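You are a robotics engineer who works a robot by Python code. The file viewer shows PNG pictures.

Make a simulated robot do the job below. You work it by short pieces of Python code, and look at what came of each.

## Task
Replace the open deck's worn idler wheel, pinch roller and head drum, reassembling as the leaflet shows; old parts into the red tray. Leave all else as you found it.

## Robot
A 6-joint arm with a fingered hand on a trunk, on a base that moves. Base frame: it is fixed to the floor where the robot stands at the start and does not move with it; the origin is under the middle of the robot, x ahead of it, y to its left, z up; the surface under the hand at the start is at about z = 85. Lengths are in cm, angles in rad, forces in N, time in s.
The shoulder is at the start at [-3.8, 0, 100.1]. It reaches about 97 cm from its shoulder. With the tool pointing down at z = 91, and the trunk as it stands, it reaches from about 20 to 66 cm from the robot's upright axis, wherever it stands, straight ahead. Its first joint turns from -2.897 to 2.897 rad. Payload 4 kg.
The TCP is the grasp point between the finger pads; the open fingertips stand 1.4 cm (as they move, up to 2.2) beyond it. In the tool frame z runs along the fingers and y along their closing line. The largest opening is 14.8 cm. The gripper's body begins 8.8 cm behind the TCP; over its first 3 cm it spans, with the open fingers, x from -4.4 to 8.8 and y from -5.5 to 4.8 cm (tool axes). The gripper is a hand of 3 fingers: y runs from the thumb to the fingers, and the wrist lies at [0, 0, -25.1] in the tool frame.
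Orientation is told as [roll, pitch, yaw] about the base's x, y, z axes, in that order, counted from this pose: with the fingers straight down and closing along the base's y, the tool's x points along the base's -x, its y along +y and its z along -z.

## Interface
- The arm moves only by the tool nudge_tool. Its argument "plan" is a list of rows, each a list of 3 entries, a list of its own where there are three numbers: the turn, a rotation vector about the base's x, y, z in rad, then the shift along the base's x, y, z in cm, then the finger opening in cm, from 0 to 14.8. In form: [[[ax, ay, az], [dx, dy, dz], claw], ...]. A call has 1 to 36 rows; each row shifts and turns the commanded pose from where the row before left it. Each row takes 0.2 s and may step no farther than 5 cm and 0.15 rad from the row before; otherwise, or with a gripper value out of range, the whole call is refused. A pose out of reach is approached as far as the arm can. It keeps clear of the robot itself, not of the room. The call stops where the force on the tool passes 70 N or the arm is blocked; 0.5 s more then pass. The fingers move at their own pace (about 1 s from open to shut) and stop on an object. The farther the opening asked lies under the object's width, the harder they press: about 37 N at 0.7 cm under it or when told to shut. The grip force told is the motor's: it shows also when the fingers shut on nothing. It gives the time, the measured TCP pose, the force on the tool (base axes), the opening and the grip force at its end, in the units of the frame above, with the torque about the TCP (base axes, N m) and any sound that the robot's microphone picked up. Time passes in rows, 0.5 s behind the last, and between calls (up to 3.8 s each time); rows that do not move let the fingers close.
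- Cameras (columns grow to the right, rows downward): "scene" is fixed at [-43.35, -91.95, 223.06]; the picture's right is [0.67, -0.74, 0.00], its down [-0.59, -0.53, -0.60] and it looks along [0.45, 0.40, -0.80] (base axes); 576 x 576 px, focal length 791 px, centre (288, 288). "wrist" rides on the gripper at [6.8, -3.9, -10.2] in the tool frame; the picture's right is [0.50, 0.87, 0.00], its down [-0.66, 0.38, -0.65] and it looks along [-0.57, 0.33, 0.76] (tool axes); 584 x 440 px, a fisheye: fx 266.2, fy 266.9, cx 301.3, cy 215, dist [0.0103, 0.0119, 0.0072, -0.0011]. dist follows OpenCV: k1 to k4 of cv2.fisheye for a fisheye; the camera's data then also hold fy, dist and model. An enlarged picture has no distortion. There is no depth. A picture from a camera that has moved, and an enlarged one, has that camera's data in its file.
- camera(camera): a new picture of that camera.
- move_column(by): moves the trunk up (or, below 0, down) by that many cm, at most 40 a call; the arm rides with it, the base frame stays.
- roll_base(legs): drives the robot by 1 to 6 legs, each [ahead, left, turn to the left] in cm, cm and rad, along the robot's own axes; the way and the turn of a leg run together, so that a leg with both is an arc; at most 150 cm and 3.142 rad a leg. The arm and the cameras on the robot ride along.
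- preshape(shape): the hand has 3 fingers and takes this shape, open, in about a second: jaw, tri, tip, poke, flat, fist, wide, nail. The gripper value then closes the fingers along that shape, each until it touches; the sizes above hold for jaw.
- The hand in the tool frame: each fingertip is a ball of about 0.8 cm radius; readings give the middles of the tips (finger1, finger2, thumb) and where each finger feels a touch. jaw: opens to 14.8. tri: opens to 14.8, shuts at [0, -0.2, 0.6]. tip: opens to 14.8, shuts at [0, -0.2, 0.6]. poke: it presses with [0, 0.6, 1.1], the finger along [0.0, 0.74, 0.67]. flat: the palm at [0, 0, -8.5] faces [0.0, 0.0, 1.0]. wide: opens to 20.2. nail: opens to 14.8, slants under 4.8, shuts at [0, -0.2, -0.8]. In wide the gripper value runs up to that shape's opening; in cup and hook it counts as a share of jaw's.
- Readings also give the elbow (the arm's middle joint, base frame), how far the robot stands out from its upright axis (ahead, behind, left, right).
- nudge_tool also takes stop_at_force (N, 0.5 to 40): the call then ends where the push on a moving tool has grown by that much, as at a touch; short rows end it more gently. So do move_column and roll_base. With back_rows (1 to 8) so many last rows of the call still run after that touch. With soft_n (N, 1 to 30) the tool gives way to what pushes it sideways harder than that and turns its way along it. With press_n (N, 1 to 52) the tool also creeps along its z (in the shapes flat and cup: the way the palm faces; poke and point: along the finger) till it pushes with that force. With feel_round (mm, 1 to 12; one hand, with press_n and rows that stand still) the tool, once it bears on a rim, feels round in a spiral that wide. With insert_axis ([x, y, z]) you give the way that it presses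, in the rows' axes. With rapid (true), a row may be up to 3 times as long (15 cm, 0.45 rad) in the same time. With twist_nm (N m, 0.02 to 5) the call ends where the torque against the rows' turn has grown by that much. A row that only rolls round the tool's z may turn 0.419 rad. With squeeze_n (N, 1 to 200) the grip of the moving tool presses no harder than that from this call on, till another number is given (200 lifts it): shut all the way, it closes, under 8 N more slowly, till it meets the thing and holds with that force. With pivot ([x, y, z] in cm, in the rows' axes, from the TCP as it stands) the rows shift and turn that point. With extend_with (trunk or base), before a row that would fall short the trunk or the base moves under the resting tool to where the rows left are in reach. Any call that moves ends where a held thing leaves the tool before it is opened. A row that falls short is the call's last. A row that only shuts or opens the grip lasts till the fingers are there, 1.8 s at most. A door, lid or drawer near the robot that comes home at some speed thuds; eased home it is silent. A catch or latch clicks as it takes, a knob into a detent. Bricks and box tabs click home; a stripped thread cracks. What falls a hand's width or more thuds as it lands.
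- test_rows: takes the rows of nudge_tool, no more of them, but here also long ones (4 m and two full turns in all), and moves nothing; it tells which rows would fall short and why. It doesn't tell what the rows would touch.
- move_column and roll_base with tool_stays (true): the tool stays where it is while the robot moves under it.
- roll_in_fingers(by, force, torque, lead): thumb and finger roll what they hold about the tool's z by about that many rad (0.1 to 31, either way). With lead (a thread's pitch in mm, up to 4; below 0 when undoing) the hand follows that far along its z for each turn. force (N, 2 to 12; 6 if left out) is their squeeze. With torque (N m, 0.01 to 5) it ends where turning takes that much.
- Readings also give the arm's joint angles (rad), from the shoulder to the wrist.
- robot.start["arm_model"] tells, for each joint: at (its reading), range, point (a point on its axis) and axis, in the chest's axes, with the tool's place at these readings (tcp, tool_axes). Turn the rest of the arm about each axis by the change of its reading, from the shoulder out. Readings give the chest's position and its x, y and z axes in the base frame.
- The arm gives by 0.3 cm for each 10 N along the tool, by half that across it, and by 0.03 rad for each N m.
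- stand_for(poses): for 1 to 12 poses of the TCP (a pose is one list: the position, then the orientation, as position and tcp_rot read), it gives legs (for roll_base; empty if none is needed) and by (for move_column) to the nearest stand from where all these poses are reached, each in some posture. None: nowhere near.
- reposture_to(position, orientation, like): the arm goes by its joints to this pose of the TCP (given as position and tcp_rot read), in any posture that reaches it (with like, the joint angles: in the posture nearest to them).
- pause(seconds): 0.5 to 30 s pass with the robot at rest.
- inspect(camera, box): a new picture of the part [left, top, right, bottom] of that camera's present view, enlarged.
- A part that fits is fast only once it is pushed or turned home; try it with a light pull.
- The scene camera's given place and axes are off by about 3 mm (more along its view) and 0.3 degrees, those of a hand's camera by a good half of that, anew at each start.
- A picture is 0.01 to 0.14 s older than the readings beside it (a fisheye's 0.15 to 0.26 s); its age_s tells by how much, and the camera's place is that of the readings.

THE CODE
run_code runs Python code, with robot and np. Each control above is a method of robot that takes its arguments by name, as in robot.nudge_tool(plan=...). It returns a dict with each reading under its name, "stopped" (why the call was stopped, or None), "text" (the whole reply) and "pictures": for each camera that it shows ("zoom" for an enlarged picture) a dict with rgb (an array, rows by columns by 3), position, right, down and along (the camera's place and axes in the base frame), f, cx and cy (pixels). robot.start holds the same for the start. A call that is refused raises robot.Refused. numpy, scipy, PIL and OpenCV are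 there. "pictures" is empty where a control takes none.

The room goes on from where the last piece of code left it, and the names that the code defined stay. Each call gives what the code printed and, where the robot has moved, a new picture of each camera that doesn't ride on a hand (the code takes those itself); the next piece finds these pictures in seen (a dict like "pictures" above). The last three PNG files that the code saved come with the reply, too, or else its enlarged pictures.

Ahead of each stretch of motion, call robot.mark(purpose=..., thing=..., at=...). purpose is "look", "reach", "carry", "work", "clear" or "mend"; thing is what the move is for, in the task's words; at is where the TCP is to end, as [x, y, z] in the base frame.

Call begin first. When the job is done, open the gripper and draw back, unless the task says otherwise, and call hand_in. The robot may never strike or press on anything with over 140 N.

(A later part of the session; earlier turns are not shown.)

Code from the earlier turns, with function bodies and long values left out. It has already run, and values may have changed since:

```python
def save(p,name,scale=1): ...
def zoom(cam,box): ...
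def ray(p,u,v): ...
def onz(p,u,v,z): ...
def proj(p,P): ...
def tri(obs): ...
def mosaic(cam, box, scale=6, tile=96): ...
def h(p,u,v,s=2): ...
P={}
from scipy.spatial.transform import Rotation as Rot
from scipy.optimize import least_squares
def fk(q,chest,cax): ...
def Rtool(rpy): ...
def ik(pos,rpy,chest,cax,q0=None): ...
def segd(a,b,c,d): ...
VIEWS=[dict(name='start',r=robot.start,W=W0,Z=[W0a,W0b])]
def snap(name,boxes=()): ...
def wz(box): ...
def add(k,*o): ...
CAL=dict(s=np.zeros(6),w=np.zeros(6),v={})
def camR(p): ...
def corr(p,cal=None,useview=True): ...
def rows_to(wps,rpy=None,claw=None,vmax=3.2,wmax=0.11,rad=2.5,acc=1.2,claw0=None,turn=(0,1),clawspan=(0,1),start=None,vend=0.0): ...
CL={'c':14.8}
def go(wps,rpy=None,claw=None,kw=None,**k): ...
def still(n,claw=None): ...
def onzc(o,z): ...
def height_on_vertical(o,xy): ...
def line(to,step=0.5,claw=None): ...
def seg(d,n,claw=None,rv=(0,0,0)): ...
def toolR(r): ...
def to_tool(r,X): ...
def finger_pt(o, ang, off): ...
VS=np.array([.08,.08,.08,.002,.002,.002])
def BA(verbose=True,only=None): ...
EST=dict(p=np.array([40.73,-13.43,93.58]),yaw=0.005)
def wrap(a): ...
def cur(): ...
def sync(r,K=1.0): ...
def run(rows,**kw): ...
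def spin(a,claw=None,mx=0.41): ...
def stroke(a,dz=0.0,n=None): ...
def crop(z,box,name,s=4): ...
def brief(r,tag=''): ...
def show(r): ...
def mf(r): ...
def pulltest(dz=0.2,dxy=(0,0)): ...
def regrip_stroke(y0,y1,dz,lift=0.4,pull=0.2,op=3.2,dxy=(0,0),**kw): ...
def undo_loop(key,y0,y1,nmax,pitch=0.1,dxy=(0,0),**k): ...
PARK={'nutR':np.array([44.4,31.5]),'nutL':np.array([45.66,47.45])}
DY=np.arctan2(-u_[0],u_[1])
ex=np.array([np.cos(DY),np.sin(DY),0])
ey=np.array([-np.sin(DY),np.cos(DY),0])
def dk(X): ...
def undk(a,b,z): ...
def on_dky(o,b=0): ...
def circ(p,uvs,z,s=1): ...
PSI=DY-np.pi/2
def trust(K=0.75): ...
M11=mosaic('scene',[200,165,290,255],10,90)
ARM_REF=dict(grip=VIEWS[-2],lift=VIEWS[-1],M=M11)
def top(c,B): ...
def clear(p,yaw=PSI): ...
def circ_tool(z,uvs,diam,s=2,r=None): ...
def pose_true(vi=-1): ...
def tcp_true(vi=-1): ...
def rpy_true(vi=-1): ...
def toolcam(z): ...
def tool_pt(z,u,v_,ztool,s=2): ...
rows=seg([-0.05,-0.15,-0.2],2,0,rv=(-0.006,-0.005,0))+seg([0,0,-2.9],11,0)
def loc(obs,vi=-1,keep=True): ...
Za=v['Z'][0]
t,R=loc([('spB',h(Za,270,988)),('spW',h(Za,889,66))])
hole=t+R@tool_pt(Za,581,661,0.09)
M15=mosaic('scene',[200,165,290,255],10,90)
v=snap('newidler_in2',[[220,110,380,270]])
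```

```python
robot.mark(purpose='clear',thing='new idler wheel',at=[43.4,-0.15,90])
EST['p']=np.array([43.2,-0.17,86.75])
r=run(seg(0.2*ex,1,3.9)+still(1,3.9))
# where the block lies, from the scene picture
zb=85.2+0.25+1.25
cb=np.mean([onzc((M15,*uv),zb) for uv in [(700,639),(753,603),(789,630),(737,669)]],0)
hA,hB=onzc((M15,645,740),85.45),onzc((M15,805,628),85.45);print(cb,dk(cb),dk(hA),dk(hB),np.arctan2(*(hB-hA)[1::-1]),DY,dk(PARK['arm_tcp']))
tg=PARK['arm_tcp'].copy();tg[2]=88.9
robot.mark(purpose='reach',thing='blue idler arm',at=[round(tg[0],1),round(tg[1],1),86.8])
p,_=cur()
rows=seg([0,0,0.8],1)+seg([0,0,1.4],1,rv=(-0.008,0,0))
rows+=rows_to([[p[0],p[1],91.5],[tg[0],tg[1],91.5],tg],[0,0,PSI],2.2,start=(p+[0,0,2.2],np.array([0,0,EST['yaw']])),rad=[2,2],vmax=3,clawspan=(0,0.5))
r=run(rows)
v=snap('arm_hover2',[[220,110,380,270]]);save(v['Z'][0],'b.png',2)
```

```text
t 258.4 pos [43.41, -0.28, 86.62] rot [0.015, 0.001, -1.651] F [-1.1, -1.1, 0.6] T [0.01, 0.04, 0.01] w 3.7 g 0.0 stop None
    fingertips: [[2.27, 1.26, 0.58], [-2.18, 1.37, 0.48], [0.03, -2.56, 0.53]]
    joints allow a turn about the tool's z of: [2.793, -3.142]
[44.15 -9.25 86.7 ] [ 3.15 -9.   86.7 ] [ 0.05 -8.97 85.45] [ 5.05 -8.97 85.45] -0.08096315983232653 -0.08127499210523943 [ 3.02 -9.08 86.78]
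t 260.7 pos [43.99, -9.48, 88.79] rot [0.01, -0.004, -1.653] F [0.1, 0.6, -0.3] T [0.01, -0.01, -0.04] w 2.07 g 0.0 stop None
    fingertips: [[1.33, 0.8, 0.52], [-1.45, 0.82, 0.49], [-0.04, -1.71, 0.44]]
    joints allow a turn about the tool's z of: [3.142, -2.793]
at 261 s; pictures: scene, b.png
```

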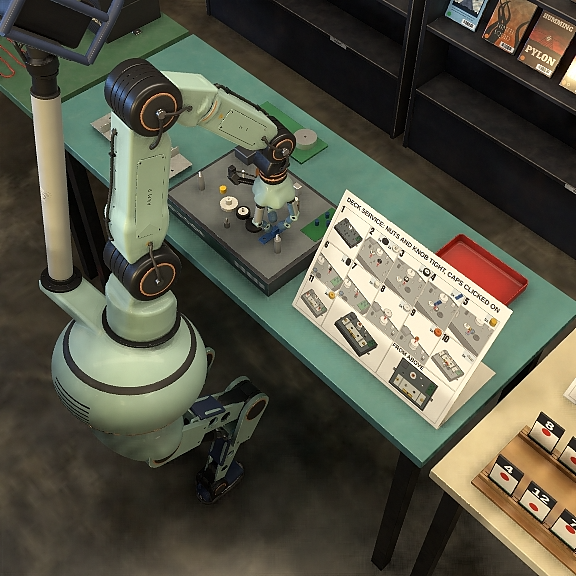

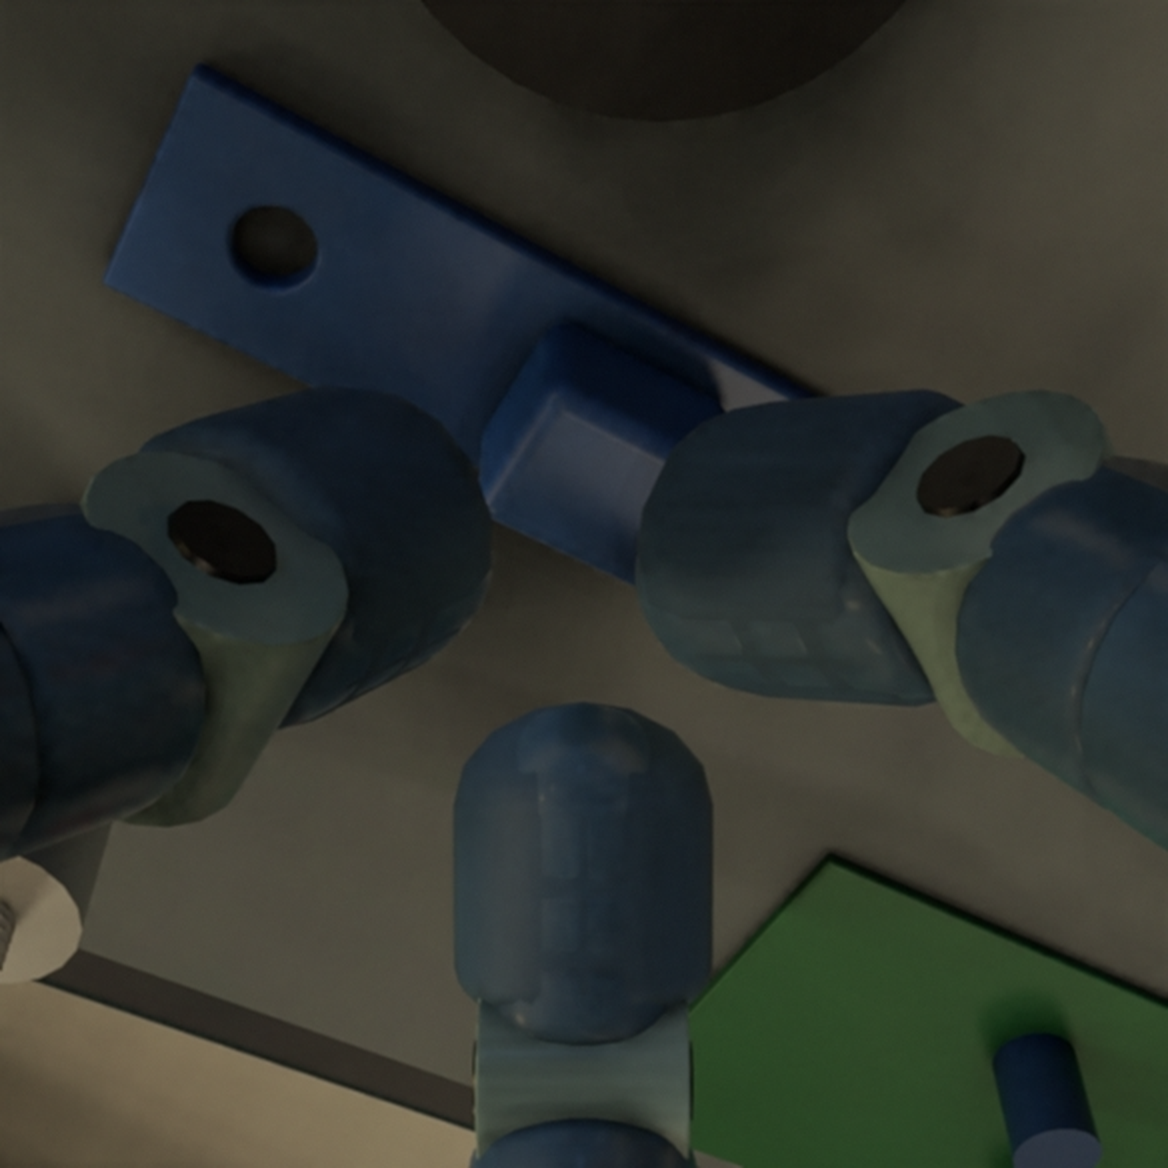

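```python
Za=v['Z'][0]
P['armhA']=hA;P['armp1']=onzc((M15,583,743),85.45);P['armp2']=onzc((M15,640,790),85.45)
t,R=loc([('armhA',h(Za,273,248)),('armp1',h(Za,198,71)),('armp2',h(Za,105,282)),('pcbFL',h(Za,831,859)),('cap1',h(Za,1056,1158))],keep=False)
EST['p']=t.copy();T=hA+2.98*ex;print(T,t)
rows=seg([T[0]-t[0],T[1]-t[1],-0.6],2,2.4,rv=(-0.005,0.004,0))+seg([0,0,87.3-(t[2]-0.6)],2,2.4)+seg([0,0,-0.7],4,2.4)
r=run(rows,stop_at_force=2.5)
r=run(still(1,2.0)+still(4,0),squeeze_n=7)
v=snap('arm_grip2',[[220,110,380,270]]);save(v['Z'][0],'a.png',2)
robot.mark(purpose='carry',thing='blue idler arm, onto its two pins',at=[41.25,0.03,88.4])
r=run(seg([0,0,0.8],2,0)+still(1,0))
v=snap('arm_lift2',[[220,110,380,270]]);save(v['Z'][0],'b.png',2)
```

```text
loc [43.92 -9.42 88.87] rpy [    8.28    -2.88 -1646.96] res [0.05 0.07 0.02 0.03 0.08]
[44.04 -9.21 85.45] [43.92 -9.42 88.87]
t 262.8 pos [44.14, -9.22, 86.8] rot [0.008, -0.004, -1.653] F [0.1, 1.1, 1.0] T [0.01, 0.01, 0.03] w 2.45 g 0.0 stop stopped in row 8: the force on the tool changed by as much as was asked; the commanded pose now lies on the row's line, as far along as the tool got
    fingertips: [[1.62, 1.08, 0.55], [-1.68, 1.02, 0.69], [0.03, -2.04, 0.59]]
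    touch: [-, -, [0.22, -2.16, 1.48]]
    joints allow a turn about the tool's z of: [2.967, -2.793]
    stopped in row 8: the force on the tool changed by as much as was asked; the commanded pose now lies on the row's line, as far along as the tool got
t 264.2 pos [44.15, -9.22, 86.78] rot [0.01, -0.004, -1.653] F [0.2, -0.1, 0.1] T [0.01, 0.0, 0.01] w 2.08 g 6.8 stop None
    mean force: [0.03, -0.11, 0.16]
    fingertips: [[1.28, 0.71, 0.41], [-1.29, 0.71, 0.41], [0.06, -1.56, 0.36]]
    touch: [[0.68, 0.74, 0.33], [-0.74, 0.71, 0.4], [0.0, -1.06, 0.5]]
    joints allow a turn about the tool's z of: [2.967, -2.793]
t 265.0 pos [44.18, -9.17, 87.7] rot [0.01, -0.004, -1.653] F [0.0, 0.3, 0.4] T [0.01, 0.01, -0.01] w 2.08 g 6.6 stop None
    fingertips: [[1.28, 0.71, 0.41], [-1.29, 0.71, 0.41], [0.06, -1.56, 0.36]]
    touch: [[0.72, 0.65, 0.4], [-0.67, 0.68, 0.43], [0.05, -0.97, 0.5]]
    joints allow a turn about the tool's z of: [2.967, -2.793]
at 265 s; pictures: scene, a.png, b.png
```

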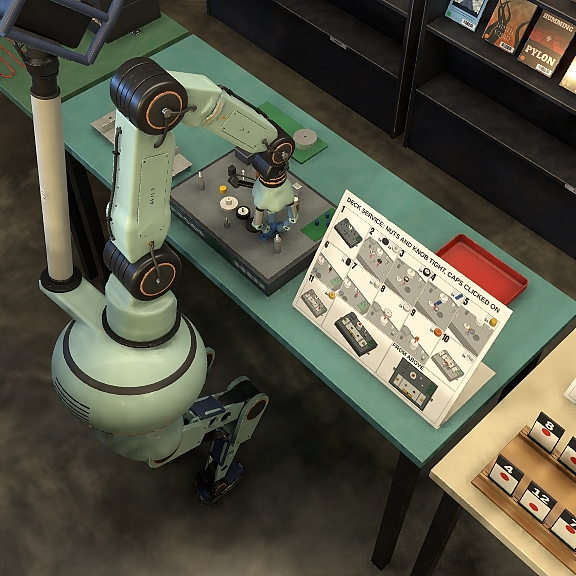

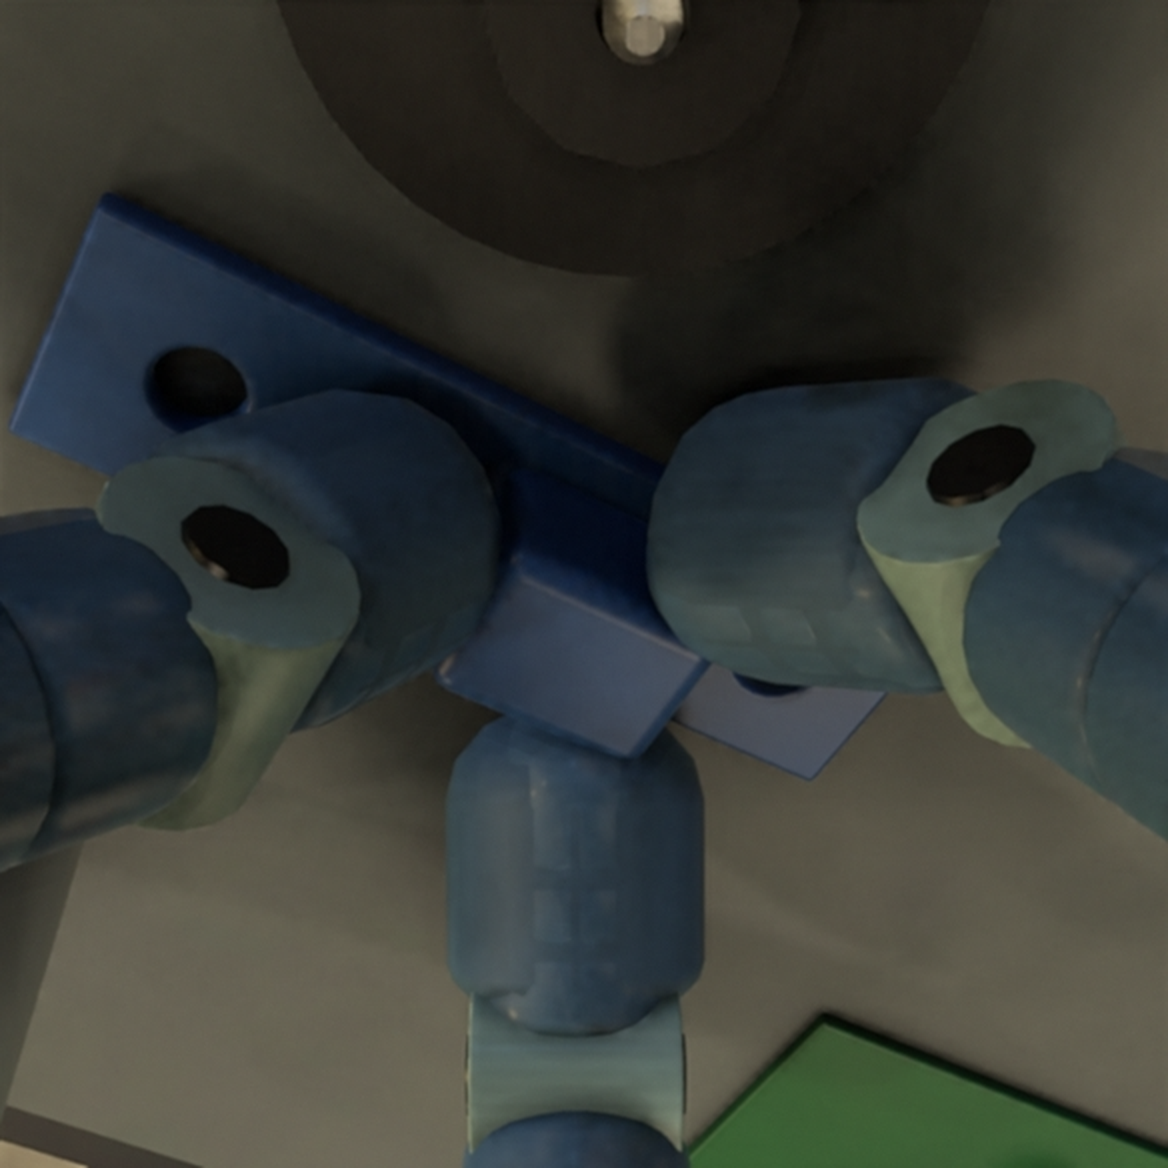

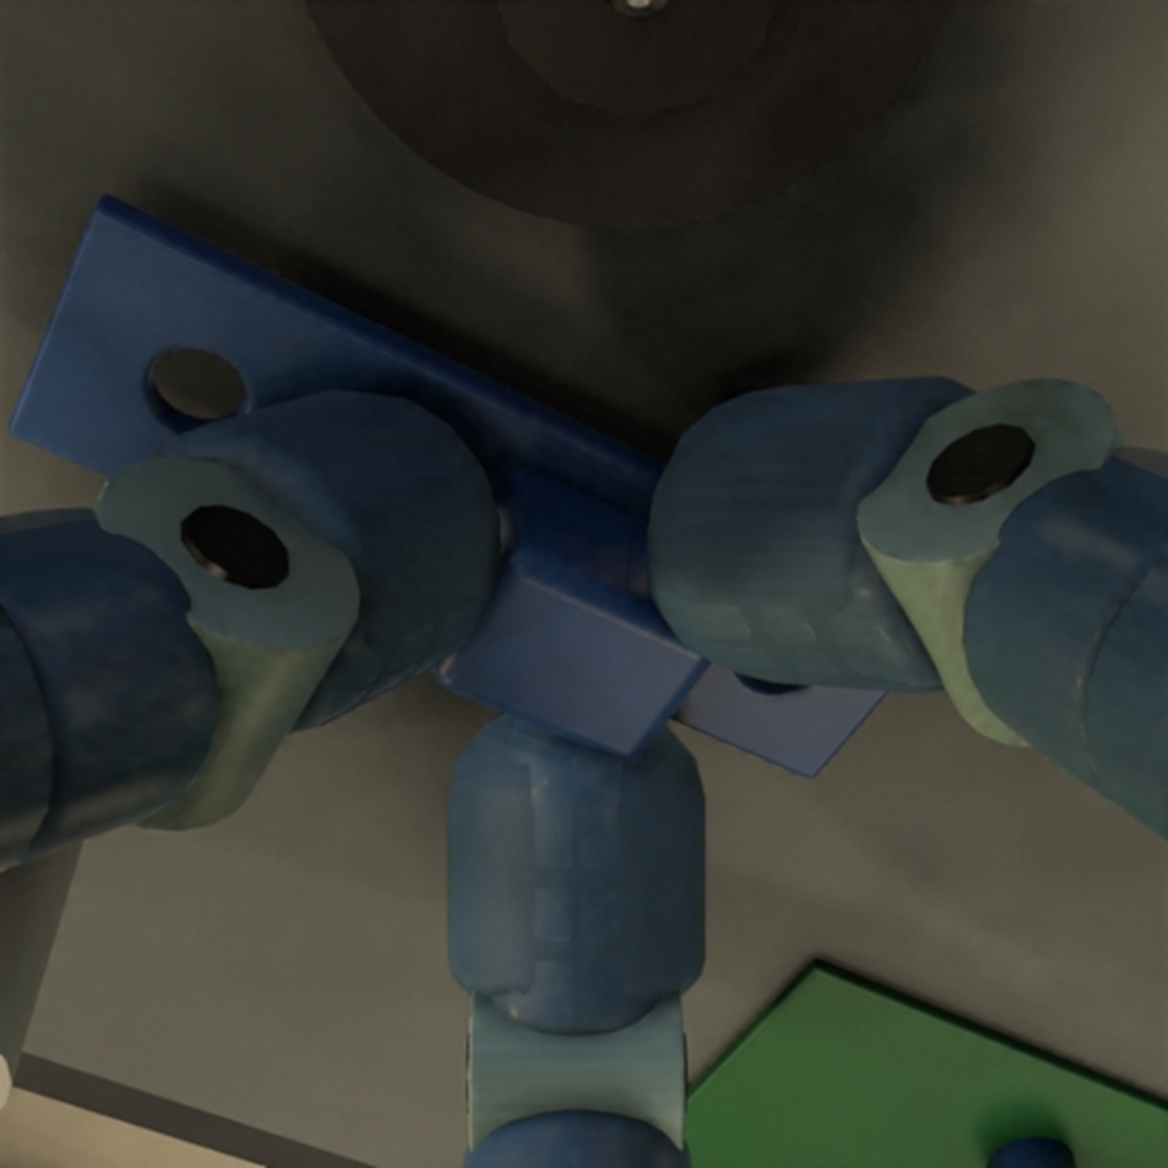

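```python
print(pose_true(24)[0],rpy_true(24),dk(pose_true(24)[0]))
tg=pose_true(24)[0]+0.05*ex;tg[2]=90.05;p,_=cur()
r=go([[p[0],p[1],91.3],[tg[0],tg[1],91.3],tg],[0,0,PSI],rad=[1.5,1.0],vmax=2.5,acc=0.8)
v=snap('arm_over',[[220,110,380,270],[360,0,560,200]]);save(v['W'],'a.png',2);save(v['Z'][0],'b.png',2)
M16=mosaic('scene',[200,165,290,255],10,90);save(M16,'c.png')
```

```text
[41.26 -0.01 88.4 ] [ 0.    0.   -1.65] [-0.49 -0.03 88.4 ]
t 267.2 pos [41.29, -0.1, 90.15] rot [0.013, -0.007, -1.651] F [-1.0, 0.0, -0.2] T [-0.04, 0.03, -0.01] w 2.07 g 7.1 stop None
    fingertips: [[1.28, 0.71, 0.41], [-1.29, 0.71, 0.41], [-0.04, -1.62, 0.46]]
    touch: [[0.72, 0.75, 0.29], [-0.67, 0.69, 0.45], [0.03, -0.92, 0.42]]
    joints allow a turn about the tool's z of: [2.618, -3.316]
at 267 s; pictures: scene, a.png, b.png, c.png
```

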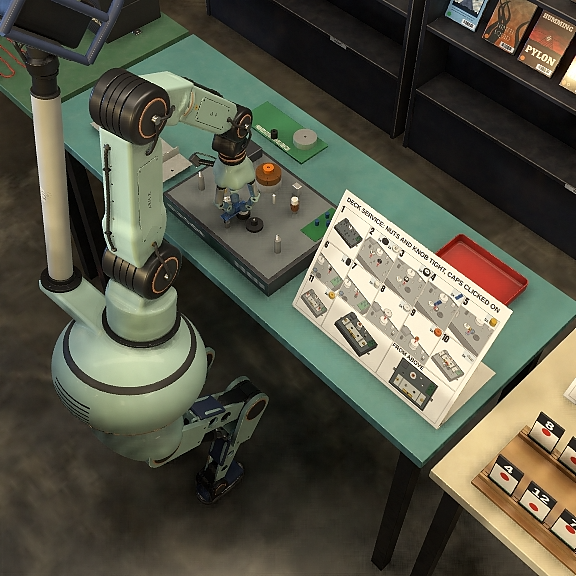

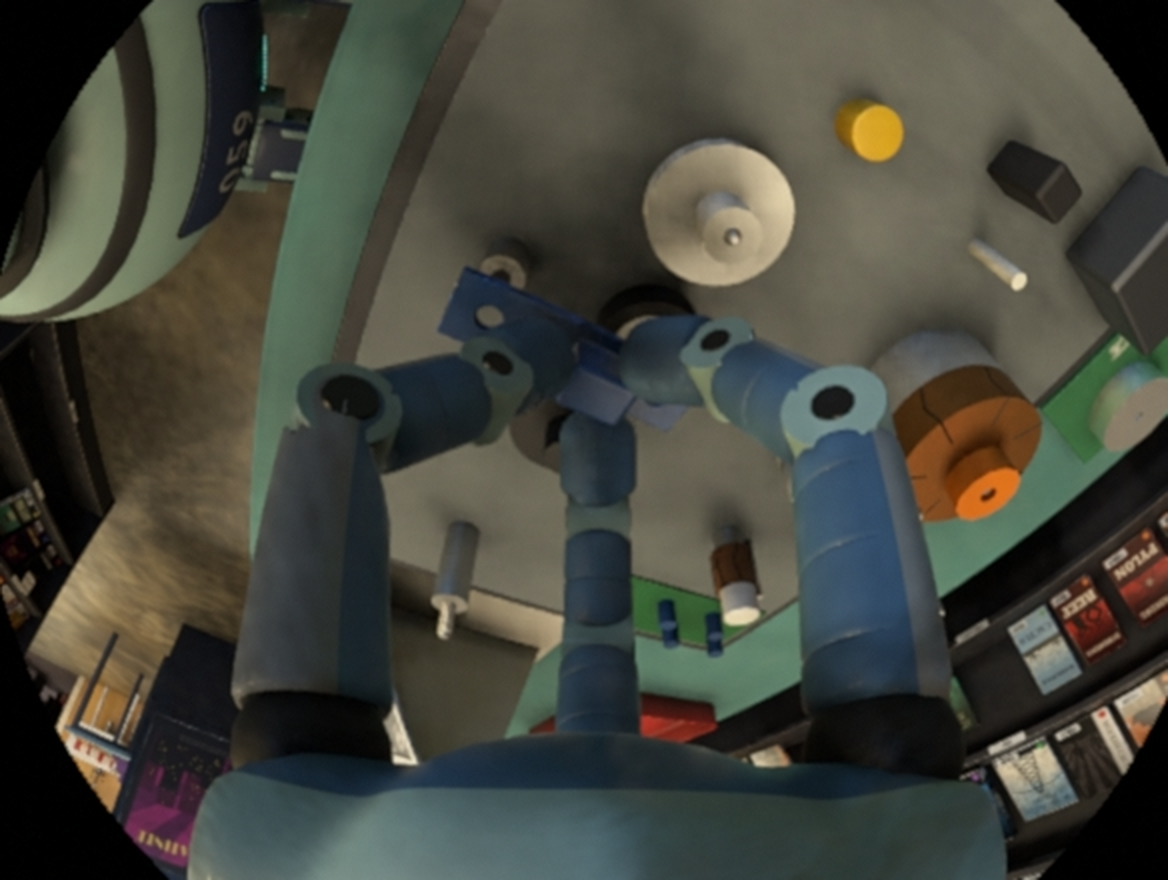

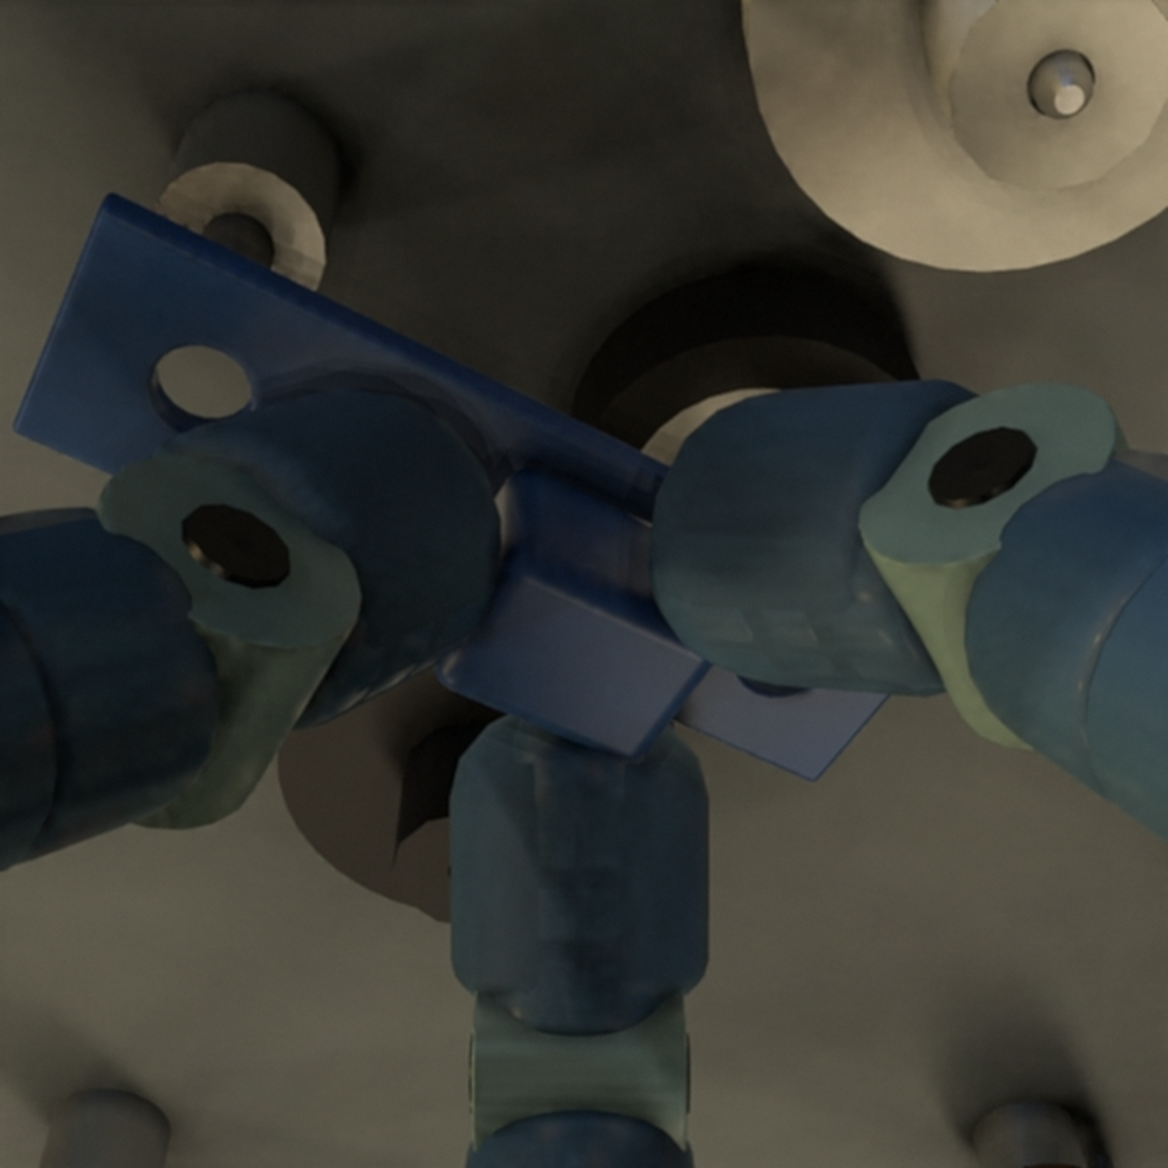

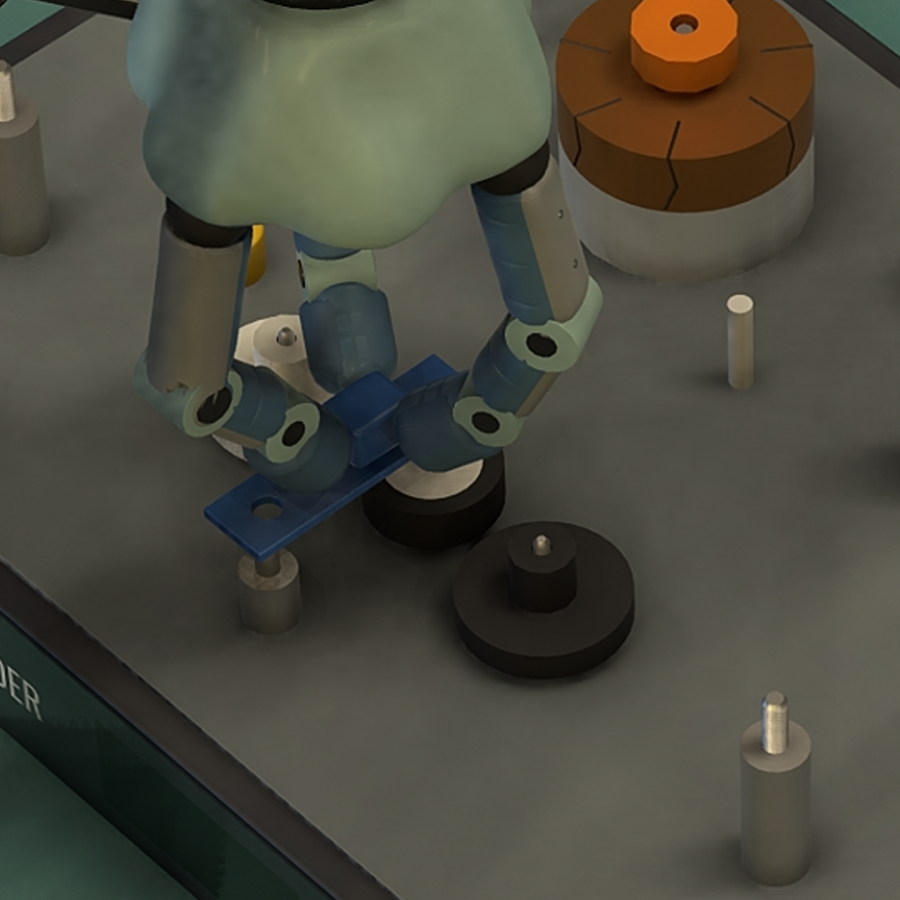

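```python
Za=v['Z'][0];W=v['W']
t,R=loc([('spW',h(Za,1068,99)),('pinL',h(W,1019,282)),('knob',h(W,989,494)),('capW',h(W,741,616)),('nutR',h(W,443,635)),('capYpark',h(W,876,132))])
def fit_rigid(model,obs,x0,prior=(1,1,1,.05,.05,.2)):
    """model: name->point (in its seated place). returns shift, rotvec about centroid"""
    c=np.mean(list(model.values()),0)
    def f(x,raw=False):
        out=[]
        for k,o in obs:
            X=c+x[:3]+Rot.from_rotvec(x[3:]).apply(model[k]-c);q=corr(o[0]);e=X-q['position'];cr=np.cross(e,ray(q,o[1],o[2]))
            out.append([np.linalg.norm(cr)] if raw else cr/(0.02 if 'view' in o[0] else 0.035))
        return np.concatenate(out) if raw else np.concatenate(out+[(x-x0)/np.array(prior)])
    s=least_squares(f,x0);print('res',f(s.x,True))
    return lambda X:c+s.x[:3]+Rot.from_rotvec(s.x[3:]).apply(np.array(X)-c),s.x
# model from the parked arm, in deck axes about its front hole
mk={k:dk(onzc((M15,*uv),85.45)) for k,uv in dict(hA=(645,740),hB=(805,628),c1=(583,743),c2=(640,790),c3=(865,633),c4=(808,585)).items()}
o0=mk['hA'].copy();print({k:x-o0 for k,x in mk.items()})
am=dict(hA=(0,0),hB=(5,0),c1=(-1.03,0.98),c2=(-1.03,-0.98),c3=(6.0,-0.98),c4=(6.0,0.98))
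a0,b0,_=dk(P['frontpin']);model={k:undk(a0+x,b0+y,86.98) for k,(x,y) in am.items()}
def armfit(Z,M,wo,so):
    F,x=fit_rigid(model,[(k,h(Z,*uv)) for k,uv in wo.items()]+[(k,(M,*uv)) for k,uv in so.items()],np.array([0,0,1.7,0,0,0.]))
    print('x',x[:3],x[3:]*1000,'hA',dk(F(model['hA']))-dk(P['frontpin']),'hB',dk(F(model['hB']))-dk(P['idlerpin']));return F,x
print('ref');armfit(ARM_REF['lift']['Z'][0],M11,dict(hA=(209,387),c1=(119,196),c2=(23,428),c3=(812,777)),dict(hA=(264,504),c1=(202,508),c2=(257,553),c4=(435,357)))
print('now');F,x=armfit(Za,M16,dict(hA=(202,388),c1=(108,197),c2=(16,431),c3=(816,779)),dict(hA=(267,507),c1=(204,511),c2=(260,557),c4=(434,354)))
```

```text
loc [41.36 -0.04 90.09] rpy [   12.35    -7.99 -1651.14] res [0.   0.02 0.04 0.05 0.12 0.01]
{'hA': array([0., 0., 0.]), 'hB': array([5., 0., 0.]), 'c1': array([-1.1,  0.9,  0. ]), 'c2': array([-1.09, -1.03,  0.  ]), 'c3': array([ 5.91, -1.06,  0.  ]), 'c4': array([5.96, 0.93, 0.  ])}
ref
res [0.01 0.05 0.02 0.02 0.09 0.05 0.04 0.07]
x [0.01 0.01 1.73] [-16.08  20.67  -5.56] hA [0.01 0.02 0.84] hB [-0.01  0.01  1.13]
now
res [0.03 0.02 0.01 0.   0.05 0.03 0.06 0.01]
x [ 0.06 -0.05  1.79] [-35.64  -3.17  12.17] hA [ 0.06 -0.08  0.84] hB [ 0.04 -0.01  1.26]
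at 267 s; pictures: none, as the robot has not moved
```

```python
EST['p']=t.copy();d=-0.05*ex+0.055*ey
r=run(seg([d[0],d[1],-0.15],2,0,rv=(0,0,-0.012))+seg([0,0,-1.9],9,0),stop_at_force=3)
v=snap('arm_in',[[220,110,380,270]]);save(v['Z'][0],'b.png',2)
M17=mosaic('scene',[200,165,290,255],10,90);save(M17,'c.png')
```

```text
t 270.1 pos [41.17, 0.05, 88.35] rot [0.012, -0.007, -1.659] F [0.2, 0.0, 1.8] T [0.01, 0.02, 0.02] w 2.09 g 7.2 stop stopped in row 11: the force on the tool changed by as much as was asked; the commanded pose now lies on the row's line, as far along as the tool got
    fingertips: [[1.28, 0.71, 0.41], [-1.29, 0.71, 0.41], [-0.01, -1.52, 0.46]]
    touch: [[0.76, 0.7, 0.43], [-0.65, 0.71, 0.38], [-0.02, -0.92, 0.48]]
    joints allow a turn about the tool's z of: [2.618, -3.316]
    stopped in row 11: the force on the tool changed by as much as was asked; the commanded pose now lies on the row's line, as far along as the tool got
at 270 s; pictures: scene, b.png, c.png
```

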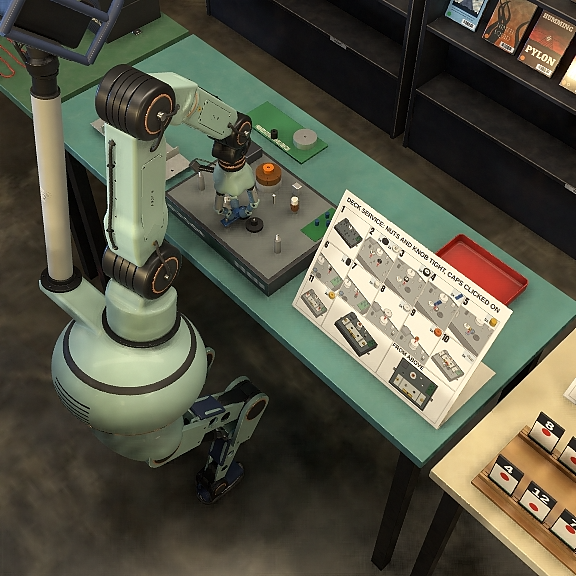

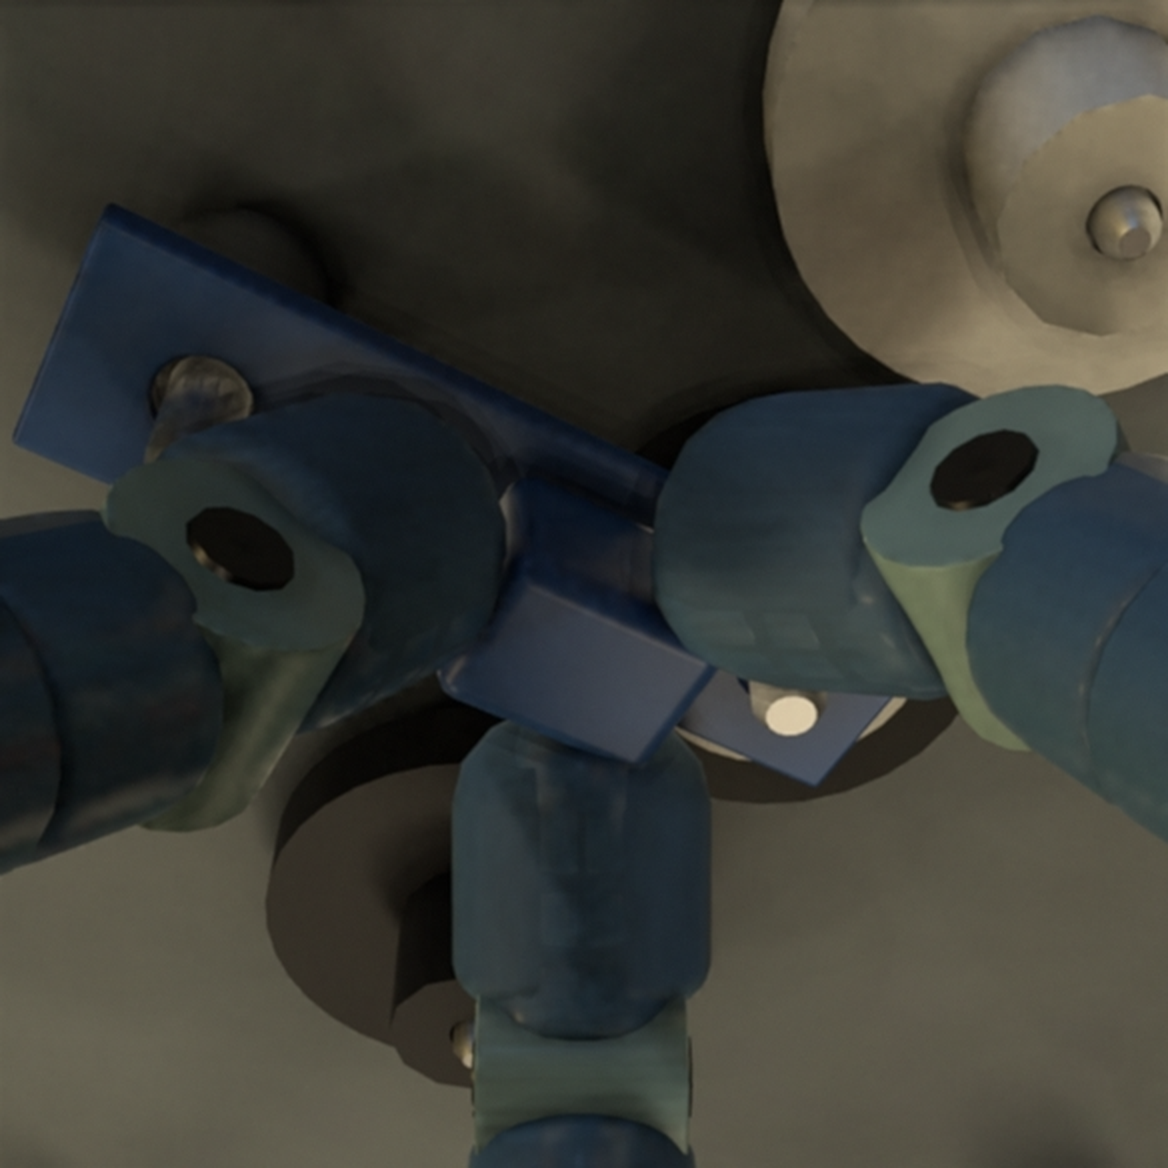

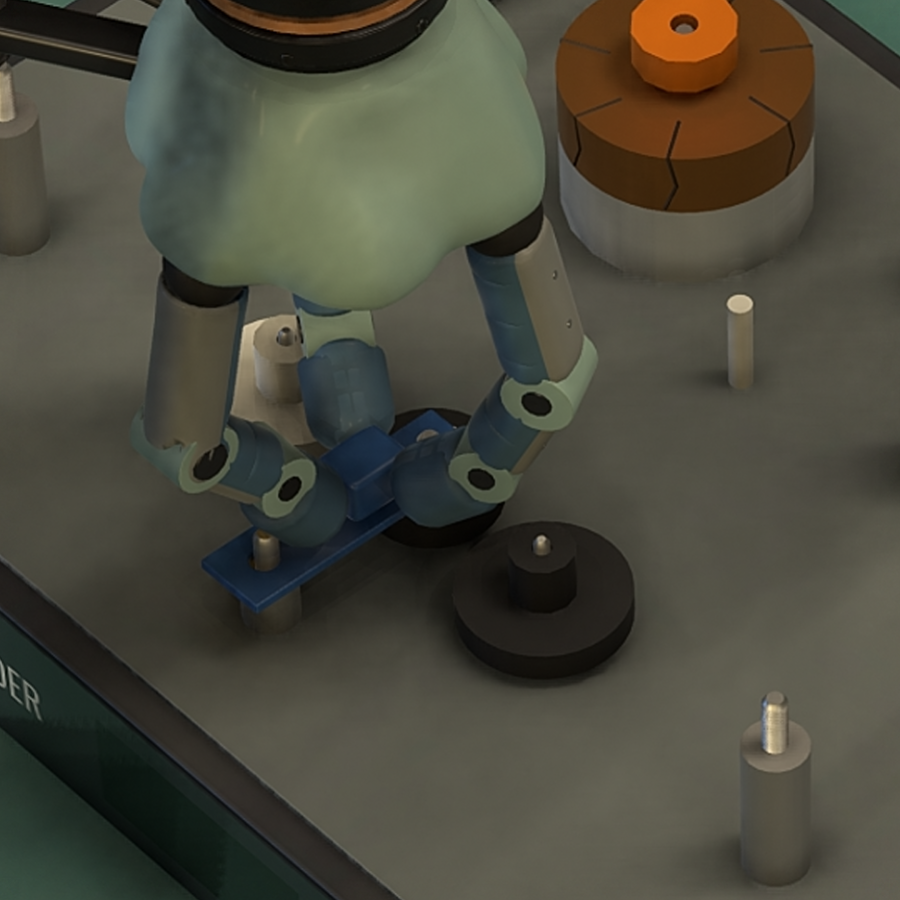

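```python
EST['tilt']=np.array([0.012,-0.007])
def cur(): return EST['p'].copy(),np.array([EST['tilt'][0],EST['tilt'][1],EST['yaw']])
def sync(r,K=1.0):
    EST['p']=EST['p']+K*(np.array(r['position'])-EST['p']);EST['yaw']+=K*wrap(r['tcp_rot'][2]-EST['yaw']);EST['tilt']=np.array(r['tcp_rot'][:2])
def run(rows,**kw):
    r=robot.nudge_tool(plan=rows,**kw);CL['c']=rows[-1][2];show(r)
    EST['p']=EST['p']+np.sum([x[1] for x in rows],0);EST['yaw']+=np.sum([x[0][2] for x in rows]);EST['tilt']=np.array(r['tcp_rot'][:2])
    if r['stopped'] or 'a touch in row' in r['text'] or 'press_n' in kw or 'soft_n' in kw: sync(r)
    elif np.linalg.norm(r['ft_force'])<2.5: sync(r,0.4)
    return r
def hop(tg,ztop,yaw,claw,first=(0.8,1.2),claw0=None,mid=(),**k):
    """lift straight, arc over at ztop, come down to tg"""
    p,ro=cur();rows=[];c0=CL['c'] if claw0 is None else claw0
    for dz in first: rows+=seg([0,0,dz],1,c0)
    p1=p+[0,0,sum(first)]
    kk=dict(rad=2.2,vmax=3.2,clawspan=(0,0.5));kk.update(k)
    wps=([[p[0],p[1],ztop]] if ztop>p1[2]+0.05 else [])+list(mid)+[[tg[0],tg[1],ztop],tg]
    return rows+rows_to(wps,[0,0,yaw],claw,start=(p1,ro),claw0=c0,**kk)
robot.mark(purpose='clear',thing='blue idler arm',at=[41.2,0,91])
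r=run(still(1,2.35))
T=P['capYpark'];tg=np.r_[T[:2],88.6]
robot.mark(purpose='reach',thing='yellow cap',at=[round(T[0],1),round(T[1],1),86.5])
r=run(hop(tg,91.5,PSI,2.7))
v=snap('capY_hover2',[[220,110,380,270]]);save(v['W'],'a.png',2);save(v['Z'][0],'b.png',2)
M18=mosaic('scene',[200,165,290,255],10,90);save(M18,'c.png')
```

```text
t 270.8 pos [41.13, 0.18, 88.24] rot [0.012, -0.007, -1.659] F [-1.0, -0.7, 1.2] T [0.02, -0.01, 0.02] w 2.31 g 0.1 stop None
    mean force: [0.18, -0.65, 1.34]
    fingertips: [[1.38, 0.79, 0.52], [-1.47, 0.74, 0.55], [0.07, -1.63, 0.49]]
    touch: [-, [-0.74, 0.85, 0.5], -]
    joints allow a turn about the tool's z of: [2.618, -3.316]
t 272.8 pos [45.73, 9.01, 88.44] rot [-0.003, -0.002, -1.663] F [0.4, 0.4, 0.8] T [0.01, 0.0, 0.01] w 2.62 g 0.1 stop None
    fingertips: [[1.82, 1.03, 0.5], [-1.81, 1.03, 0.61], [0.0, -2.11, 0.6]]
    joints allow a turn about the tool's z of: [2.443, -3.491]
at 273 s; pictures: scene, a.png, b.png, c.png
```

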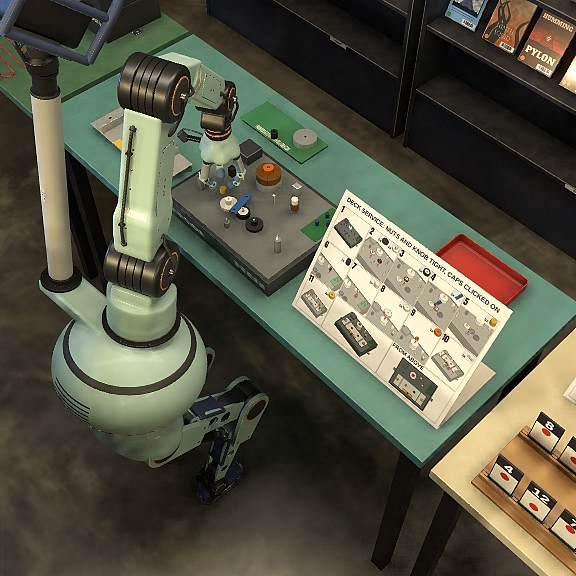

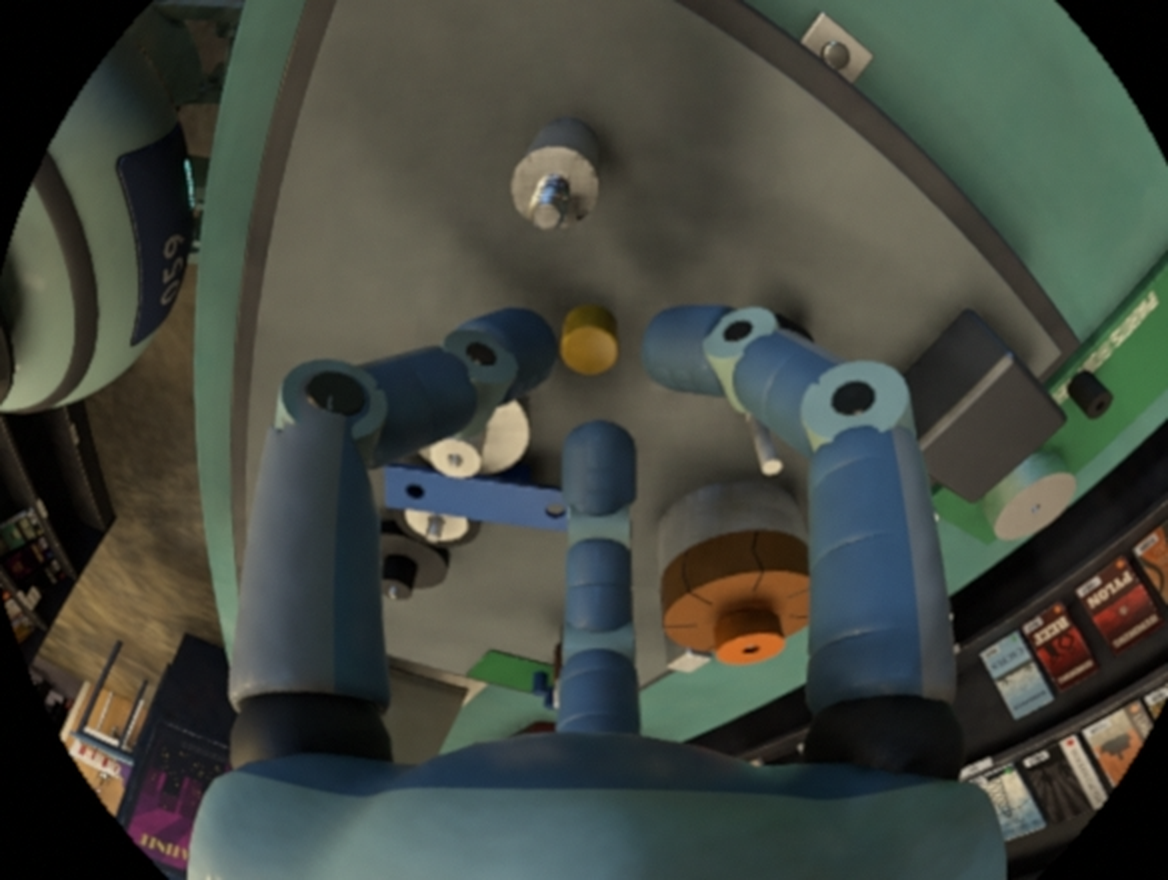

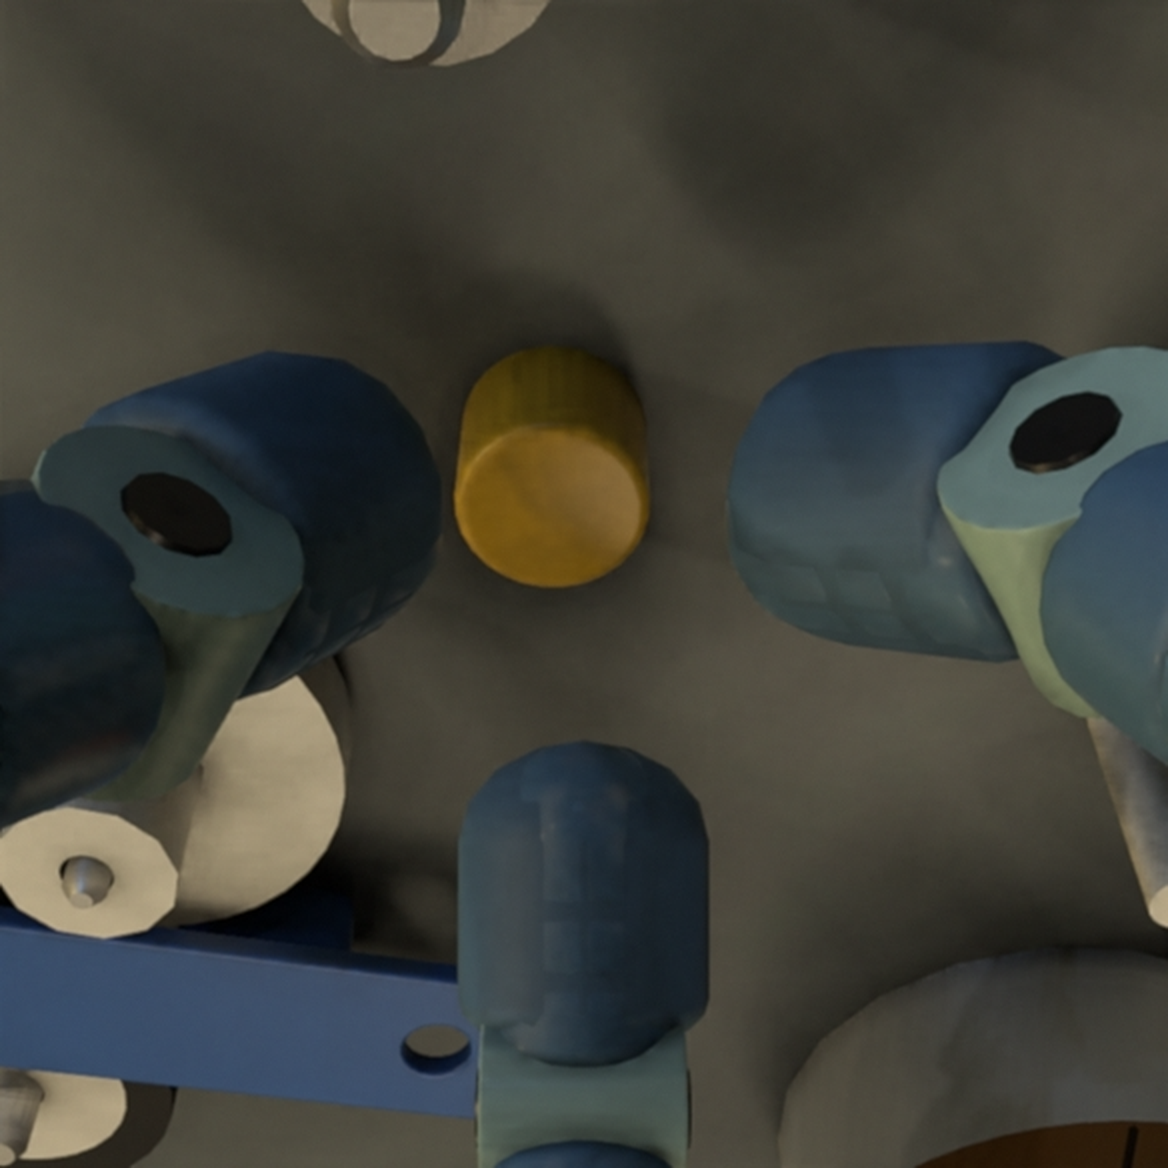

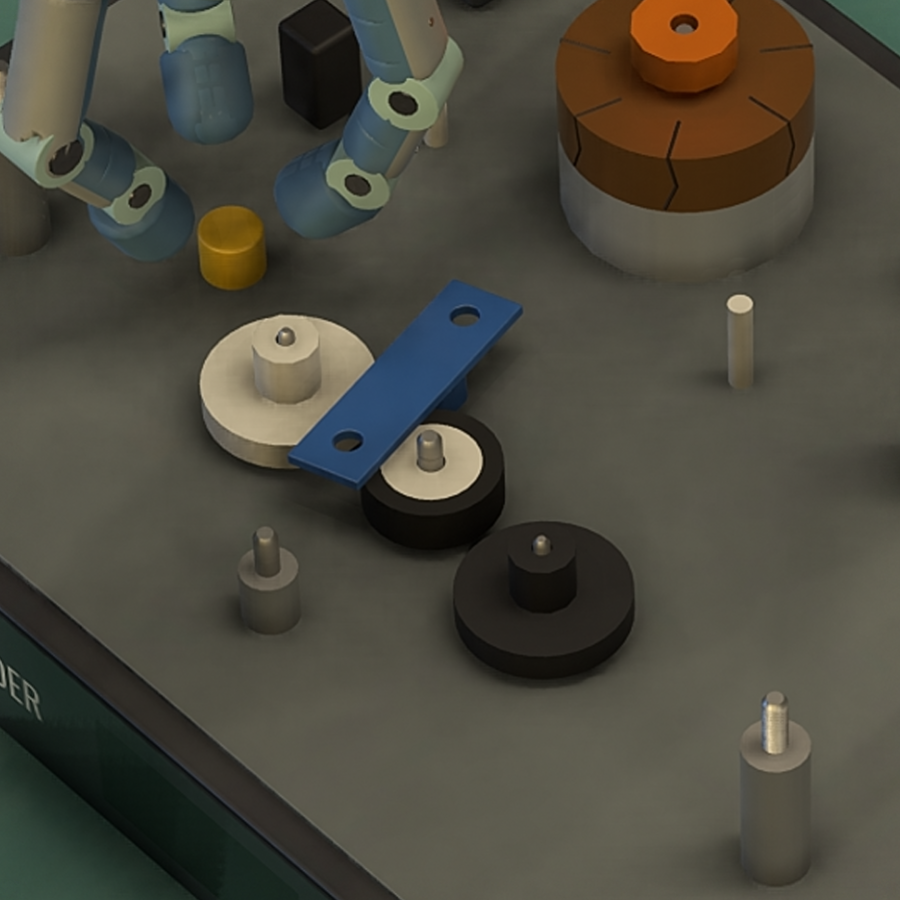

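```python
Za=v['Z'][0];W=v['W']
Zf=wz([170,205,300,295]);save(Zf,'a.png',2)
t,R=loc([('spW',h(Za,84,900)),('capYpark',h(Za,552,507)),('nutL',h(W,545,216)),('pinL',h(W,772,467)),('knob',h(W,751,650)),('newdrum',h(W,1036,508)),('newroller',h(W,1100,405))],keep=False)
EST['p']=t.copy()
M19=mosaic('scene',[210,178,270,238],15,60);save(M19,'c.png')
```

```text
loc [45.64  8.98 88.65] rpy [   -2.46    -1.73 -1663.57] res [0.01 0.05 0.03 0.03 0.04 0.12 0.1 ]
at 273 s; pictures: a.png, c.png
```

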